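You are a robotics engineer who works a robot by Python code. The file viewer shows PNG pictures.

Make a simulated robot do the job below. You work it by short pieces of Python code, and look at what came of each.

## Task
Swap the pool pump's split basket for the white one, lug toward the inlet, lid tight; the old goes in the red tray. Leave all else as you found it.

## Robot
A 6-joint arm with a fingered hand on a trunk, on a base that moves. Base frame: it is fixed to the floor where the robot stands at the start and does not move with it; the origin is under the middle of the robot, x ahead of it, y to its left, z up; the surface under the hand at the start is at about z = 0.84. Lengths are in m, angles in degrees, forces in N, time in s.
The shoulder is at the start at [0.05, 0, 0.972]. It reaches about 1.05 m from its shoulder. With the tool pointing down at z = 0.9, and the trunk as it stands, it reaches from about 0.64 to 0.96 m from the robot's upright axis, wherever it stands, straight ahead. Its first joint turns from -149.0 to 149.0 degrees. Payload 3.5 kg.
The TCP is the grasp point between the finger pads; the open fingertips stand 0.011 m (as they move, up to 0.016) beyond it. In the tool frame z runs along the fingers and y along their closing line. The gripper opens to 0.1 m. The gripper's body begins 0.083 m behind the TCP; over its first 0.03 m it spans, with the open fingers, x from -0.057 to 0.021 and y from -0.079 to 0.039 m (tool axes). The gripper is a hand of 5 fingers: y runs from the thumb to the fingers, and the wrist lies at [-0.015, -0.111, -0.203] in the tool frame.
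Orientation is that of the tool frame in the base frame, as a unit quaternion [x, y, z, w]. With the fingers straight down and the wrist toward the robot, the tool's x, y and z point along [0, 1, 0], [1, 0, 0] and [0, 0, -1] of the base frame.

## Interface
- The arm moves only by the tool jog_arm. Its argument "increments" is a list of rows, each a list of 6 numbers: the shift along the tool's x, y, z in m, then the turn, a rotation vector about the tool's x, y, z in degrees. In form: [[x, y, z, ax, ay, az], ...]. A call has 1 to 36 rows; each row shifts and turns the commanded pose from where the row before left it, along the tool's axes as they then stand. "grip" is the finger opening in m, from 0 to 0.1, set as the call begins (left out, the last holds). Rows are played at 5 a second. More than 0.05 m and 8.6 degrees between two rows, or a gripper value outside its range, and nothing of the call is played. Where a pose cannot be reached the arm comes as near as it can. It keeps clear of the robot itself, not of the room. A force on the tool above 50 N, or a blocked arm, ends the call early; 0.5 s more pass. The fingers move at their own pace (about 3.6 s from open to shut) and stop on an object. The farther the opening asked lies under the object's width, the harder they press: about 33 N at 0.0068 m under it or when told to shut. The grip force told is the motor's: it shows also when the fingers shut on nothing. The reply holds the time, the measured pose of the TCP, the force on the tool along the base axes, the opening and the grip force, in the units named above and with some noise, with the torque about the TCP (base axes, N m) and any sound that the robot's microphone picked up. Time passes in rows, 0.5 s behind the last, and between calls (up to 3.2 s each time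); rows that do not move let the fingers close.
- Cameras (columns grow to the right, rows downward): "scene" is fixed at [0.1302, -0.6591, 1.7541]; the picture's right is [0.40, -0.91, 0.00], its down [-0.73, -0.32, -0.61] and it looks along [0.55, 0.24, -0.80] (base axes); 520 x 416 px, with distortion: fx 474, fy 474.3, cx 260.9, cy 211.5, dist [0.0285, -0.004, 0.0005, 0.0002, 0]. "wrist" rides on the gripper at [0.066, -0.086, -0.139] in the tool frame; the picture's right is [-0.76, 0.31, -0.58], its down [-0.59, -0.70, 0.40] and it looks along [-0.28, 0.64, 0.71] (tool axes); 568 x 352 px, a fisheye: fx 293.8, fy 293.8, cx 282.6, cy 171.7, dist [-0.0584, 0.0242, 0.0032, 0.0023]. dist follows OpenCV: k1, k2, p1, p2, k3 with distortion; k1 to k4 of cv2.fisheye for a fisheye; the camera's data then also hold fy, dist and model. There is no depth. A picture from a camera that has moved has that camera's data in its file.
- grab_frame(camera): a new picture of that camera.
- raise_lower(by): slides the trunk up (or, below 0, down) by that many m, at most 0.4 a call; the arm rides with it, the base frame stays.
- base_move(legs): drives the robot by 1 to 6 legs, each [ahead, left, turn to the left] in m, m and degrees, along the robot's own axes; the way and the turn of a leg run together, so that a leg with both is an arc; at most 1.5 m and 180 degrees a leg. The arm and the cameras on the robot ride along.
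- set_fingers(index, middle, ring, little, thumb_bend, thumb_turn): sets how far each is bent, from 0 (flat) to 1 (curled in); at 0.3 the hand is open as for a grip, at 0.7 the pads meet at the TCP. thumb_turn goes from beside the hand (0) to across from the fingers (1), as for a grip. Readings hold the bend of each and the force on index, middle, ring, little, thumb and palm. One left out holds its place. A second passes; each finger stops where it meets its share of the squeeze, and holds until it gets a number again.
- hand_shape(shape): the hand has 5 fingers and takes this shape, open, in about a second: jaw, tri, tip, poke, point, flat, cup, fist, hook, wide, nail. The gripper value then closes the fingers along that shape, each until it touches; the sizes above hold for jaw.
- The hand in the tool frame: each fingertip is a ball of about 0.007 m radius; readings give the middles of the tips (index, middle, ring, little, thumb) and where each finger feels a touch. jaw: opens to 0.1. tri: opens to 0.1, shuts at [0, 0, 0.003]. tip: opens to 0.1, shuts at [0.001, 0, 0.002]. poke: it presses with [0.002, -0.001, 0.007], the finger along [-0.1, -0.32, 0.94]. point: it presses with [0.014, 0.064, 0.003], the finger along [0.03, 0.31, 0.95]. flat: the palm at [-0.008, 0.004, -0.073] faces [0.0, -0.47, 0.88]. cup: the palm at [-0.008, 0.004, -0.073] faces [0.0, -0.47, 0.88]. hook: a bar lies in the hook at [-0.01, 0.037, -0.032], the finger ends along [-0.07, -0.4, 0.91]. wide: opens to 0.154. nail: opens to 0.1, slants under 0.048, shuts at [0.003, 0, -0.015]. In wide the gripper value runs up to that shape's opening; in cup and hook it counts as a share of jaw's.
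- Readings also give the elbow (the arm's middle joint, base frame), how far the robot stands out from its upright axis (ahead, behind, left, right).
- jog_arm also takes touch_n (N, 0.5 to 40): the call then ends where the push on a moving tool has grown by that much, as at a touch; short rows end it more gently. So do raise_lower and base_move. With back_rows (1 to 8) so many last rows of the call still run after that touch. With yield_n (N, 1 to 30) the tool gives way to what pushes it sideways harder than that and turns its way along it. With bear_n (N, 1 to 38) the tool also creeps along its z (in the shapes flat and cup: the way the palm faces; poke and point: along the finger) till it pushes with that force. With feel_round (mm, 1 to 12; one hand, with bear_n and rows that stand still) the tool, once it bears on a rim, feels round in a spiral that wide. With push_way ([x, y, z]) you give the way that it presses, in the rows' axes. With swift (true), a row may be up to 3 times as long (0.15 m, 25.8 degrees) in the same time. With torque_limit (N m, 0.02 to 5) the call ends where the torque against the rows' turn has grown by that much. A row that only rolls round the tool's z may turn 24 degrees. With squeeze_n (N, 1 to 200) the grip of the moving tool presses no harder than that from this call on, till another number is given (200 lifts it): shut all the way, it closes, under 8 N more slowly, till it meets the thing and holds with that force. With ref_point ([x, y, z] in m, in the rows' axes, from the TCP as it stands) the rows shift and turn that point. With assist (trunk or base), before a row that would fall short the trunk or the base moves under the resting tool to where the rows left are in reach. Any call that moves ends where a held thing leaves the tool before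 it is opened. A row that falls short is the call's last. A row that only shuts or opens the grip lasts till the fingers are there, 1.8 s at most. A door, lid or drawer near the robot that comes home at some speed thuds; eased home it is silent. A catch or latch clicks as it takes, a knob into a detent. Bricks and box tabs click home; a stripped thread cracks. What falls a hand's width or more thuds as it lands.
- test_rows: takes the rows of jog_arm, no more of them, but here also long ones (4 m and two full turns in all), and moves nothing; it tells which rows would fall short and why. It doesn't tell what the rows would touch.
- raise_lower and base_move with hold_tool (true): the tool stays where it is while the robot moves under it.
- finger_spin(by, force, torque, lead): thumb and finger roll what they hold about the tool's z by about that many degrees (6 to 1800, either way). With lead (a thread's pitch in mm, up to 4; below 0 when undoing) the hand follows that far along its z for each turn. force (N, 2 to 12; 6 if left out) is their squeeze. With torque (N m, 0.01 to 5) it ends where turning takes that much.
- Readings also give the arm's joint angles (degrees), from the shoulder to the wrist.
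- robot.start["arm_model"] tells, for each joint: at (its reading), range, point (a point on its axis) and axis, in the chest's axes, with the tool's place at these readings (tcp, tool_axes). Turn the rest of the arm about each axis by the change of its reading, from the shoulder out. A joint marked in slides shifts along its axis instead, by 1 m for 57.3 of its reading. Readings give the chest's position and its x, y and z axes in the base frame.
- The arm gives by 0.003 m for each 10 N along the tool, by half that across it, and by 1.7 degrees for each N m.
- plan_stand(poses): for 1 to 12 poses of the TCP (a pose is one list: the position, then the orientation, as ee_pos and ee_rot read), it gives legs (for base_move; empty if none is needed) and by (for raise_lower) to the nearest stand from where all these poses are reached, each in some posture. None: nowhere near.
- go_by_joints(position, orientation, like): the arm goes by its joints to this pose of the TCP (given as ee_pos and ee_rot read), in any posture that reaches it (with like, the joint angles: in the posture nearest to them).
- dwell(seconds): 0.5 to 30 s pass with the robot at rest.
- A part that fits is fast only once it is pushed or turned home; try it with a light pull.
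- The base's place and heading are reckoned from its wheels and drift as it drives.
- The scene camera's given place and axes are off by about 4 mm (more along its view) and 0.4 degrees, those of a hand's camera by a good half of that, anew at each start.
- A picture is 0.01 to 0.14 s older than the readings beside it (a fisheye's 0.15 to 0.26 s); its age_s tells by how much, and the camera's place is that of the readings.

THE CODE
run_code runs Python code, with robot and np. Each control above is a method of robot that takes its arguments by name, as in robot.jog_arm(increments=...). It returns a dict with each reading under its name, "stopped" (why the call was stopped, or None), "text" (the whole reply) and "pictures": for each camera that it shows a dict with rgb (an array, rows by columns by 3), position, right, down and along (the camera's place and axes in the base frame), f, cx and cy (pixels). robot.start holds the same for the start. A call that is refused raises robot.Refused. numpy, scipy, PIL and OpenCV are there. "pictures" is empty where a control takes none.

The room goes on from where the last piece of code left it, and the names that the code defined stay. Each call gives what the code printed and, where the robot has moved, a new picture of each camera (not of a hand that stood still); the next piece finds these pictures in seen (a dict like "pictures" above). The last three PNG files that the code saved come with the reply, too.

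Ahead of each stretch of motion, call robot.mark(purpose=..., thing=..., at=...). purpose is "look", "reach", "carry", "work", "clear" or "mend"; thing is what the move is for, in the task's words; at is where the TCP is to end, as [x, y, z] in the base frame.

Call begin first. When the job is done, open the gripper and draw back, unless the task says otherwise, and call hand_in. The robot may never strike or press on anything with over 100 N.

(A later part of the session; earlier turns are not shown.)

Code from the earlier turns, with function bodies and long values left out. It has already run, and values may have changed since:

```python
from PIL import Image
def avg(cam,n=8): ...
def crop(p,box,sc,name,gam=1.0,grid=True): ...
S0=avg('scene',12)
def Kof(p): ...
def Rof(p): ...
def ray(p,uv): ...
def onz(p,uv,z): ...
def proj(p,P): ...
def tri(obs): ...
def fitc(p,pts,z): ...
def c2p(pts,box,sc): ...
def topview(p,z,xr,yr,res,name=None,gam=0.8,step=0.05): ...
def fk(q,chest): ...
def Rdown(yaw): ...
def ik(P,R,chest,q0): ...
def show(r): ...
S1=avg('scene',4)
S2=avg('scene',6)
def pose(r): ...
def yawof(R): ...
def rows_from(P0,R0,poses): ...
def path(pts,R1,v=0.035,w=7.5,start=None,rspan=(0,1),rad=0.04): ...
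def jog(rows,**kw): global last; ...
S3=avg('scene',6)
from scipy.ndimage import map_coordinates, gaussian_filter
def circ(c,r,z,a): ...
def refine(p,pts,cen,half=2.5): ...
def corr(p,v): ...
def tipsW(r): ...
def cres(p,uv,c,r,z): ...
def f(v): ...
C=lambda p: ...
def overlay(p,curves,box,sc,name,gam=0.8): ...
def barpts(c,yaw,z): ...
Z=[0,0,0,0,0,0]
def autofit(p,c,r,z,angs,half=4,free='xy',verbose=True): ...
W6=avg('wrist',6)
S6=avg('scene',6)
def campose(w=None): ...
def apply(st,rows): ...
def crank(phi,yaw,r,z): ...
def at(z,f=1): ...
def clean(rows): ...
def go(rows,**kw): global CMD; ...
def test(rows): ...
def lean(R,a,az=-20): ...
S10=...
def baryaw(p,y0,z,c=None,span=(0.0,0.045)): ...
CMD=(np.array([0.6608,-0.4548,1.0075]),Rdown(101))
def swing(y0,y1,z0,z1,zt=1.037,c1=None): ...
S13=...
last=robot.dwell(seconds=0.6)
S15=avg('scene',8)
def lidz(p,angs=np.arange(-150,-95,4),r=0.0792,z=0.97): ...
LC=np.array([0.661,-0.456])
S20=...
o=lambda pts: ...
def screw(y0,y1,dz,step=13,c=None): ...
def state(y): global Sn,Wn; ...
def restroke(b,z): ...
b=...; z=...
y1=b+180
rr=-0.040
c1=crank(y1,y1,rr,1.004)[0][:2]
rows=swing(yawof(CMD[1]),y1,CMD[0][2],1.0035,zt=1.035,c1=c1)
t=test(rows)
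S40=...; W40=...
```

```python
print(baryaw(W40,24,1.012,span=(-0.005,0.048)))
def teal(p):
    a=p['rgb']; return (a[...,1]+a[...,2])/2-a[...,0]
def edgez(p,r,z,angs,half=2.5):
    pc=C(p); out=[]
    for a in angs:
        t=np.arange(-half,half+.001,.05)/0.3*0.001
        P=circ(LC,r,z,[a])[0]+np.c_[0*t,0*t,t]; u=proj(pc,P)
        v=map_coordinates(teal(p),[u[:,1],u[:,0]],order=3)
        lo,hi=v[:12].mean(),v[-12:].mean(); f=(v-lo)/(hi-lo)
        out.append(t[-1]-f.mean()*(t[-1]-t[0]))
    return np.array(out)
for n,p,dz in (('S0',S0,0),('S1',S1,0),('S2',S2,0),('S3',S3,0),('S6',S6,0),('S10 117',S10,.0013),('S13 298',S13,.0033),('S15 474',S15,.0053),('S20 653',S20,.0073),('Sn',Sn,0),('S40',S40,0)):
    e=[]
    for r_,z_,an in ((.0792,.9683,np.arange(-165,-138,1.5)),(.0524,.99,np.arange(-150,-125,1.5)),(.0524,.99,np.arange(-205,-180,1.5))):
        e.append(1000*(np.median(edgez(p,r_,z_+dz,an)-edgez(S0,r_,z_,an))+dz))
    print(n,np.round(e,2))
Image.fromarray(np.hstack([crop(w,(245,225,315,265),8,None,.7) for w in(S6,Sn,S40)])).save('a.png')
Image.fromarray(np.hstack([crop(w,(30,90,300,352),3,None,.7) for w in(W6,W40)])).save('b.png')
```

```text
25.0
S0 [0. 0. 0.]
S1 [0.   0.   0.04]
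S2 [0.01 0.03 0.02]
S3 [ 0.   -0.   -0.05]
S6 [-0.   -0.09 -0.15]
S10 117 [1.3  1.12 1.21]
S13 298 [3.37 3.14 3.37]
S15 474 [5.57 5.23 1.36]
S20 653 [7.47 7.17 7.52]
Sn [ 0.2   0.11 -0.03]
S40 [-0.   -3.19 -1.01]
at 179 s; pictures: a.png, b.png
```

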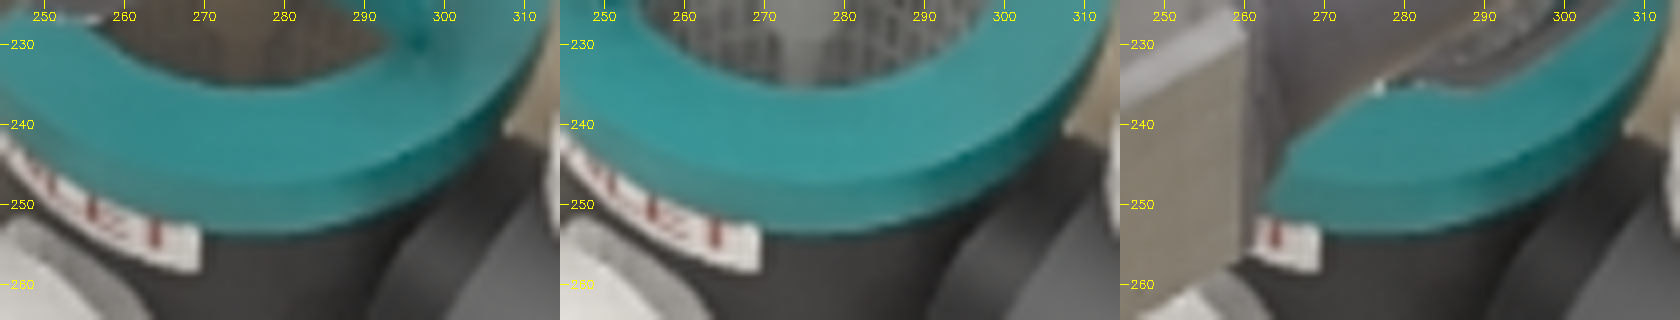

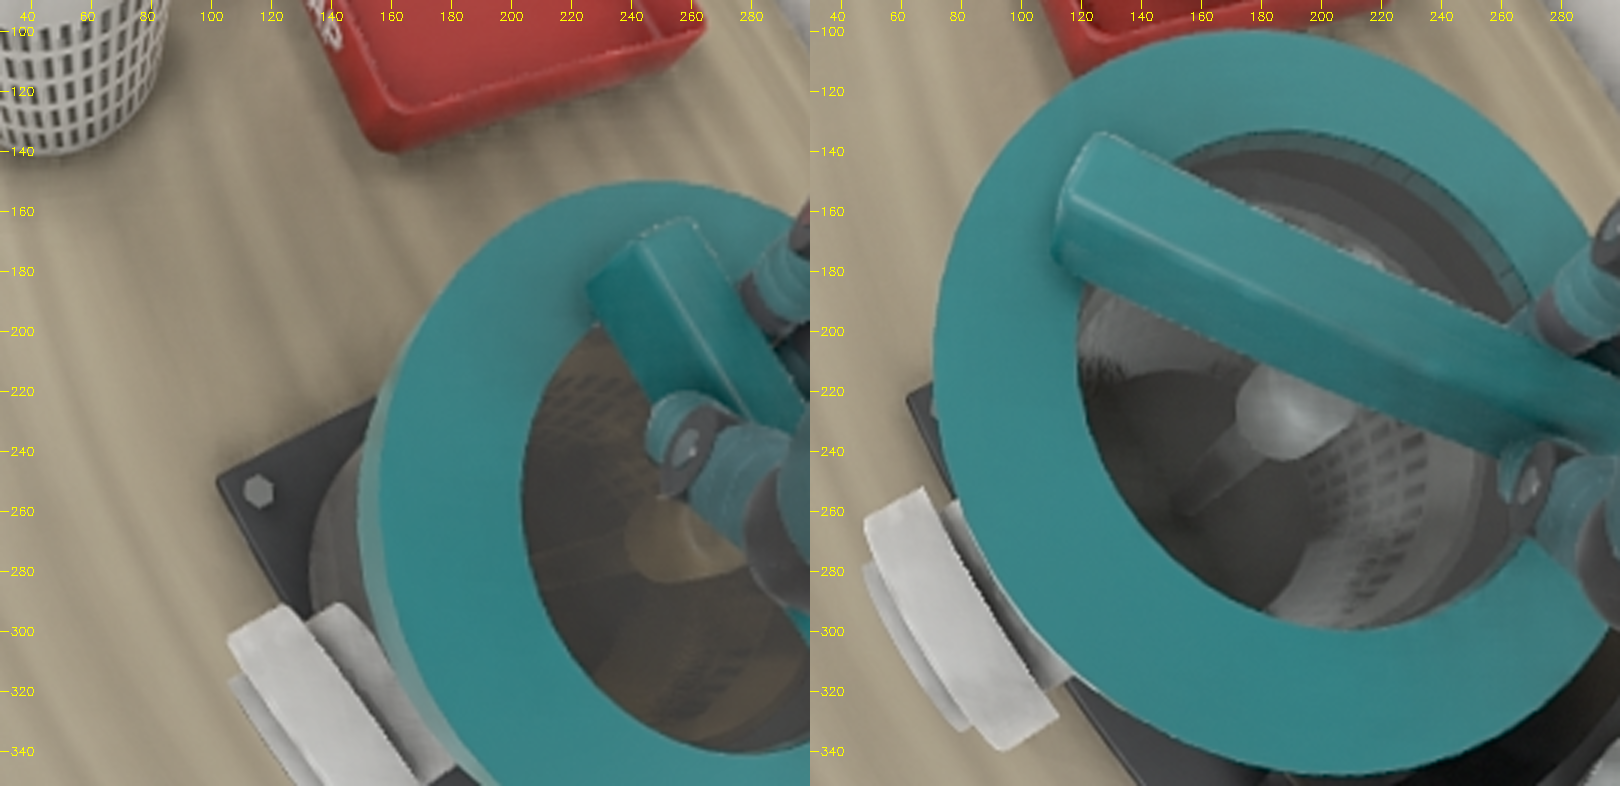

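```python
END=[0.64,-0.40,1.14]
robot.mark(purpose='clear',thing='pump lid',at=END)
go([[0,0.004,0,0,0,-3],[0,0.002,0,0,0,-2],Z],grip=0.1)
rows=path([CMD[0]+[0,0,0.065],END],Rdown(-5),v=0.025,start=CMD,rspan=(0.3,1),rad=0.025); t=test(rows); print(t)
if t.startswith('every'): go(rows)
SF=avg('scene',12); WF=avg('wrist',8)
print([round(1000*np.median(edgez(SF,r_,z_,an)-edgez(S0,r_,z_,an)),2) for r_,z_,an in ((.0792,.9683,np.arange(-165,-138,1.5)),(.0524,.99,np.arange(-150,-125,1.5)),(.0524,.99,np.arange(-205,-180,1.5)))],baryaw(SF,25,1.012,span=(-0.052,0.052)),baryaw(WF,25,1.012,span=(0.0,0.05)))
crop(SF,(120,100,380,310),4,'a.png',0.8); crop(WF,(0,0,568,352),2,'b.png',0.7)
```

```text
{'stopped': None, 't': 180.3, 'ee_pos': [0.6765, -0.4938, 1.0055], 'ft_force': [0.1, -0.7, 0.0], 'moment': [0.03, 0.0, 0.01], 'opening': 0.0225, 'grasp_force': 0.1, 'finger forces': [0.0, 0.0, 0.0, 0.1, 0.1, 0.0], 'joint angles': [29.7, 89.1, 0.0, 7.6, 30.0, -63.9, -53.4]}
yaw 16.3 z [ 0.0228  0.0104 -0.9997] base [-0.0127, -0.2388, 0.1] chest [-0.0115, -0.2374, 1.2149]
joints allow a turn about the tool's z of [170.0, -90.0]
cmd [ 0.6799 -0.49    1.0031] 17.0 meas-cmd [-0.0034 -0.0038  0.0024] 
torque about lid axis 0.00
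every row is in reach
{'stopped': None, 't': 183.1, 'ee_pos': [0.6373, -0.4026, 1.1432], 'ft_force': [-0.8, -1.1, 0.2], 'moment': [-0.04, 0.02, 0.02], 'opening': 0.1002, 'grasp_force': 0.0, 'finger forces': [0.0, 0.0, 0.1, 0.0, 0.0, 0.1], 'joint angles': [19.3, 104.2, 0.0, 3.1, 8.9, -68.6, -14.3]}
yaw -5.4 z [-0.0042  0.0016 -1.    ] base [-0.0127, -0.2387, 0.1] chest [-0.0115, -0.237, 1.2149]
joints allow a turn about the tool's z of [110.0, -40.0]
cmd [ 0.64 -0.4   1.14] -5.0 meas-cmd [-0.0027 -0.0026  0.0032] 
torque about lid axis 0.09
[np.float64(0.05), np.float64(0.06), np.float64(-0.15)] 24.0 24.5
at 183 s; pictures: scene, wrist, a.png, b.png
```

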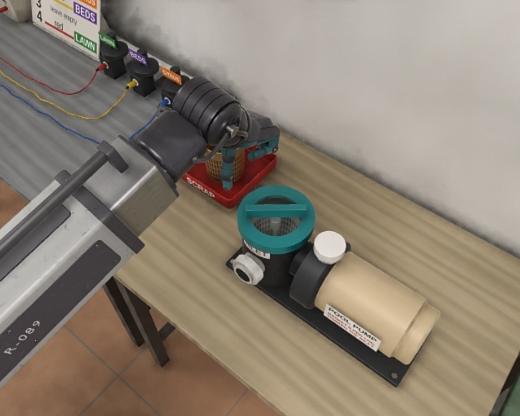

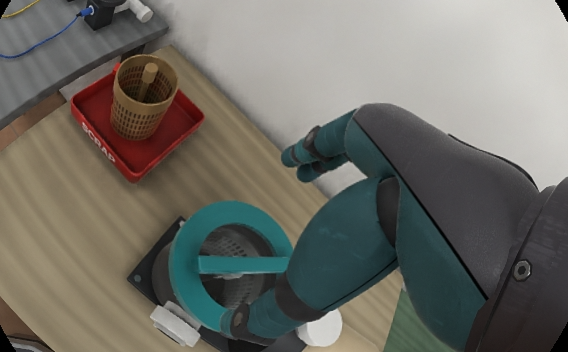

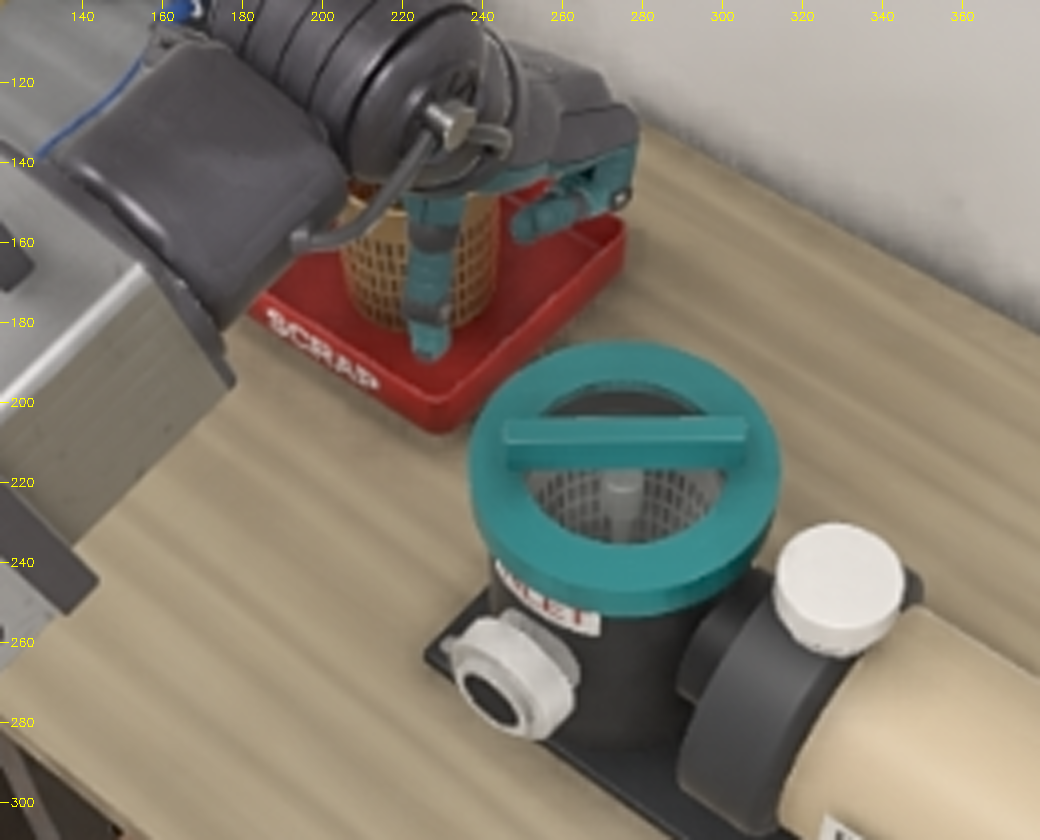

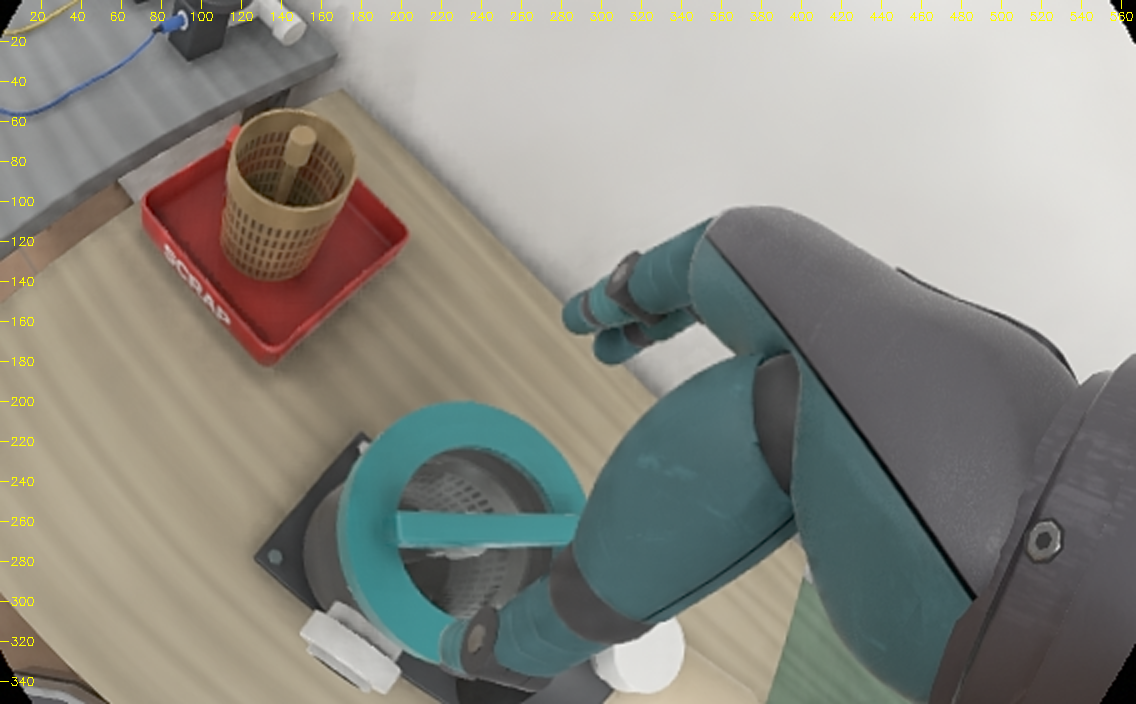

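Request:
hand_in()

```text
Handed in.
```

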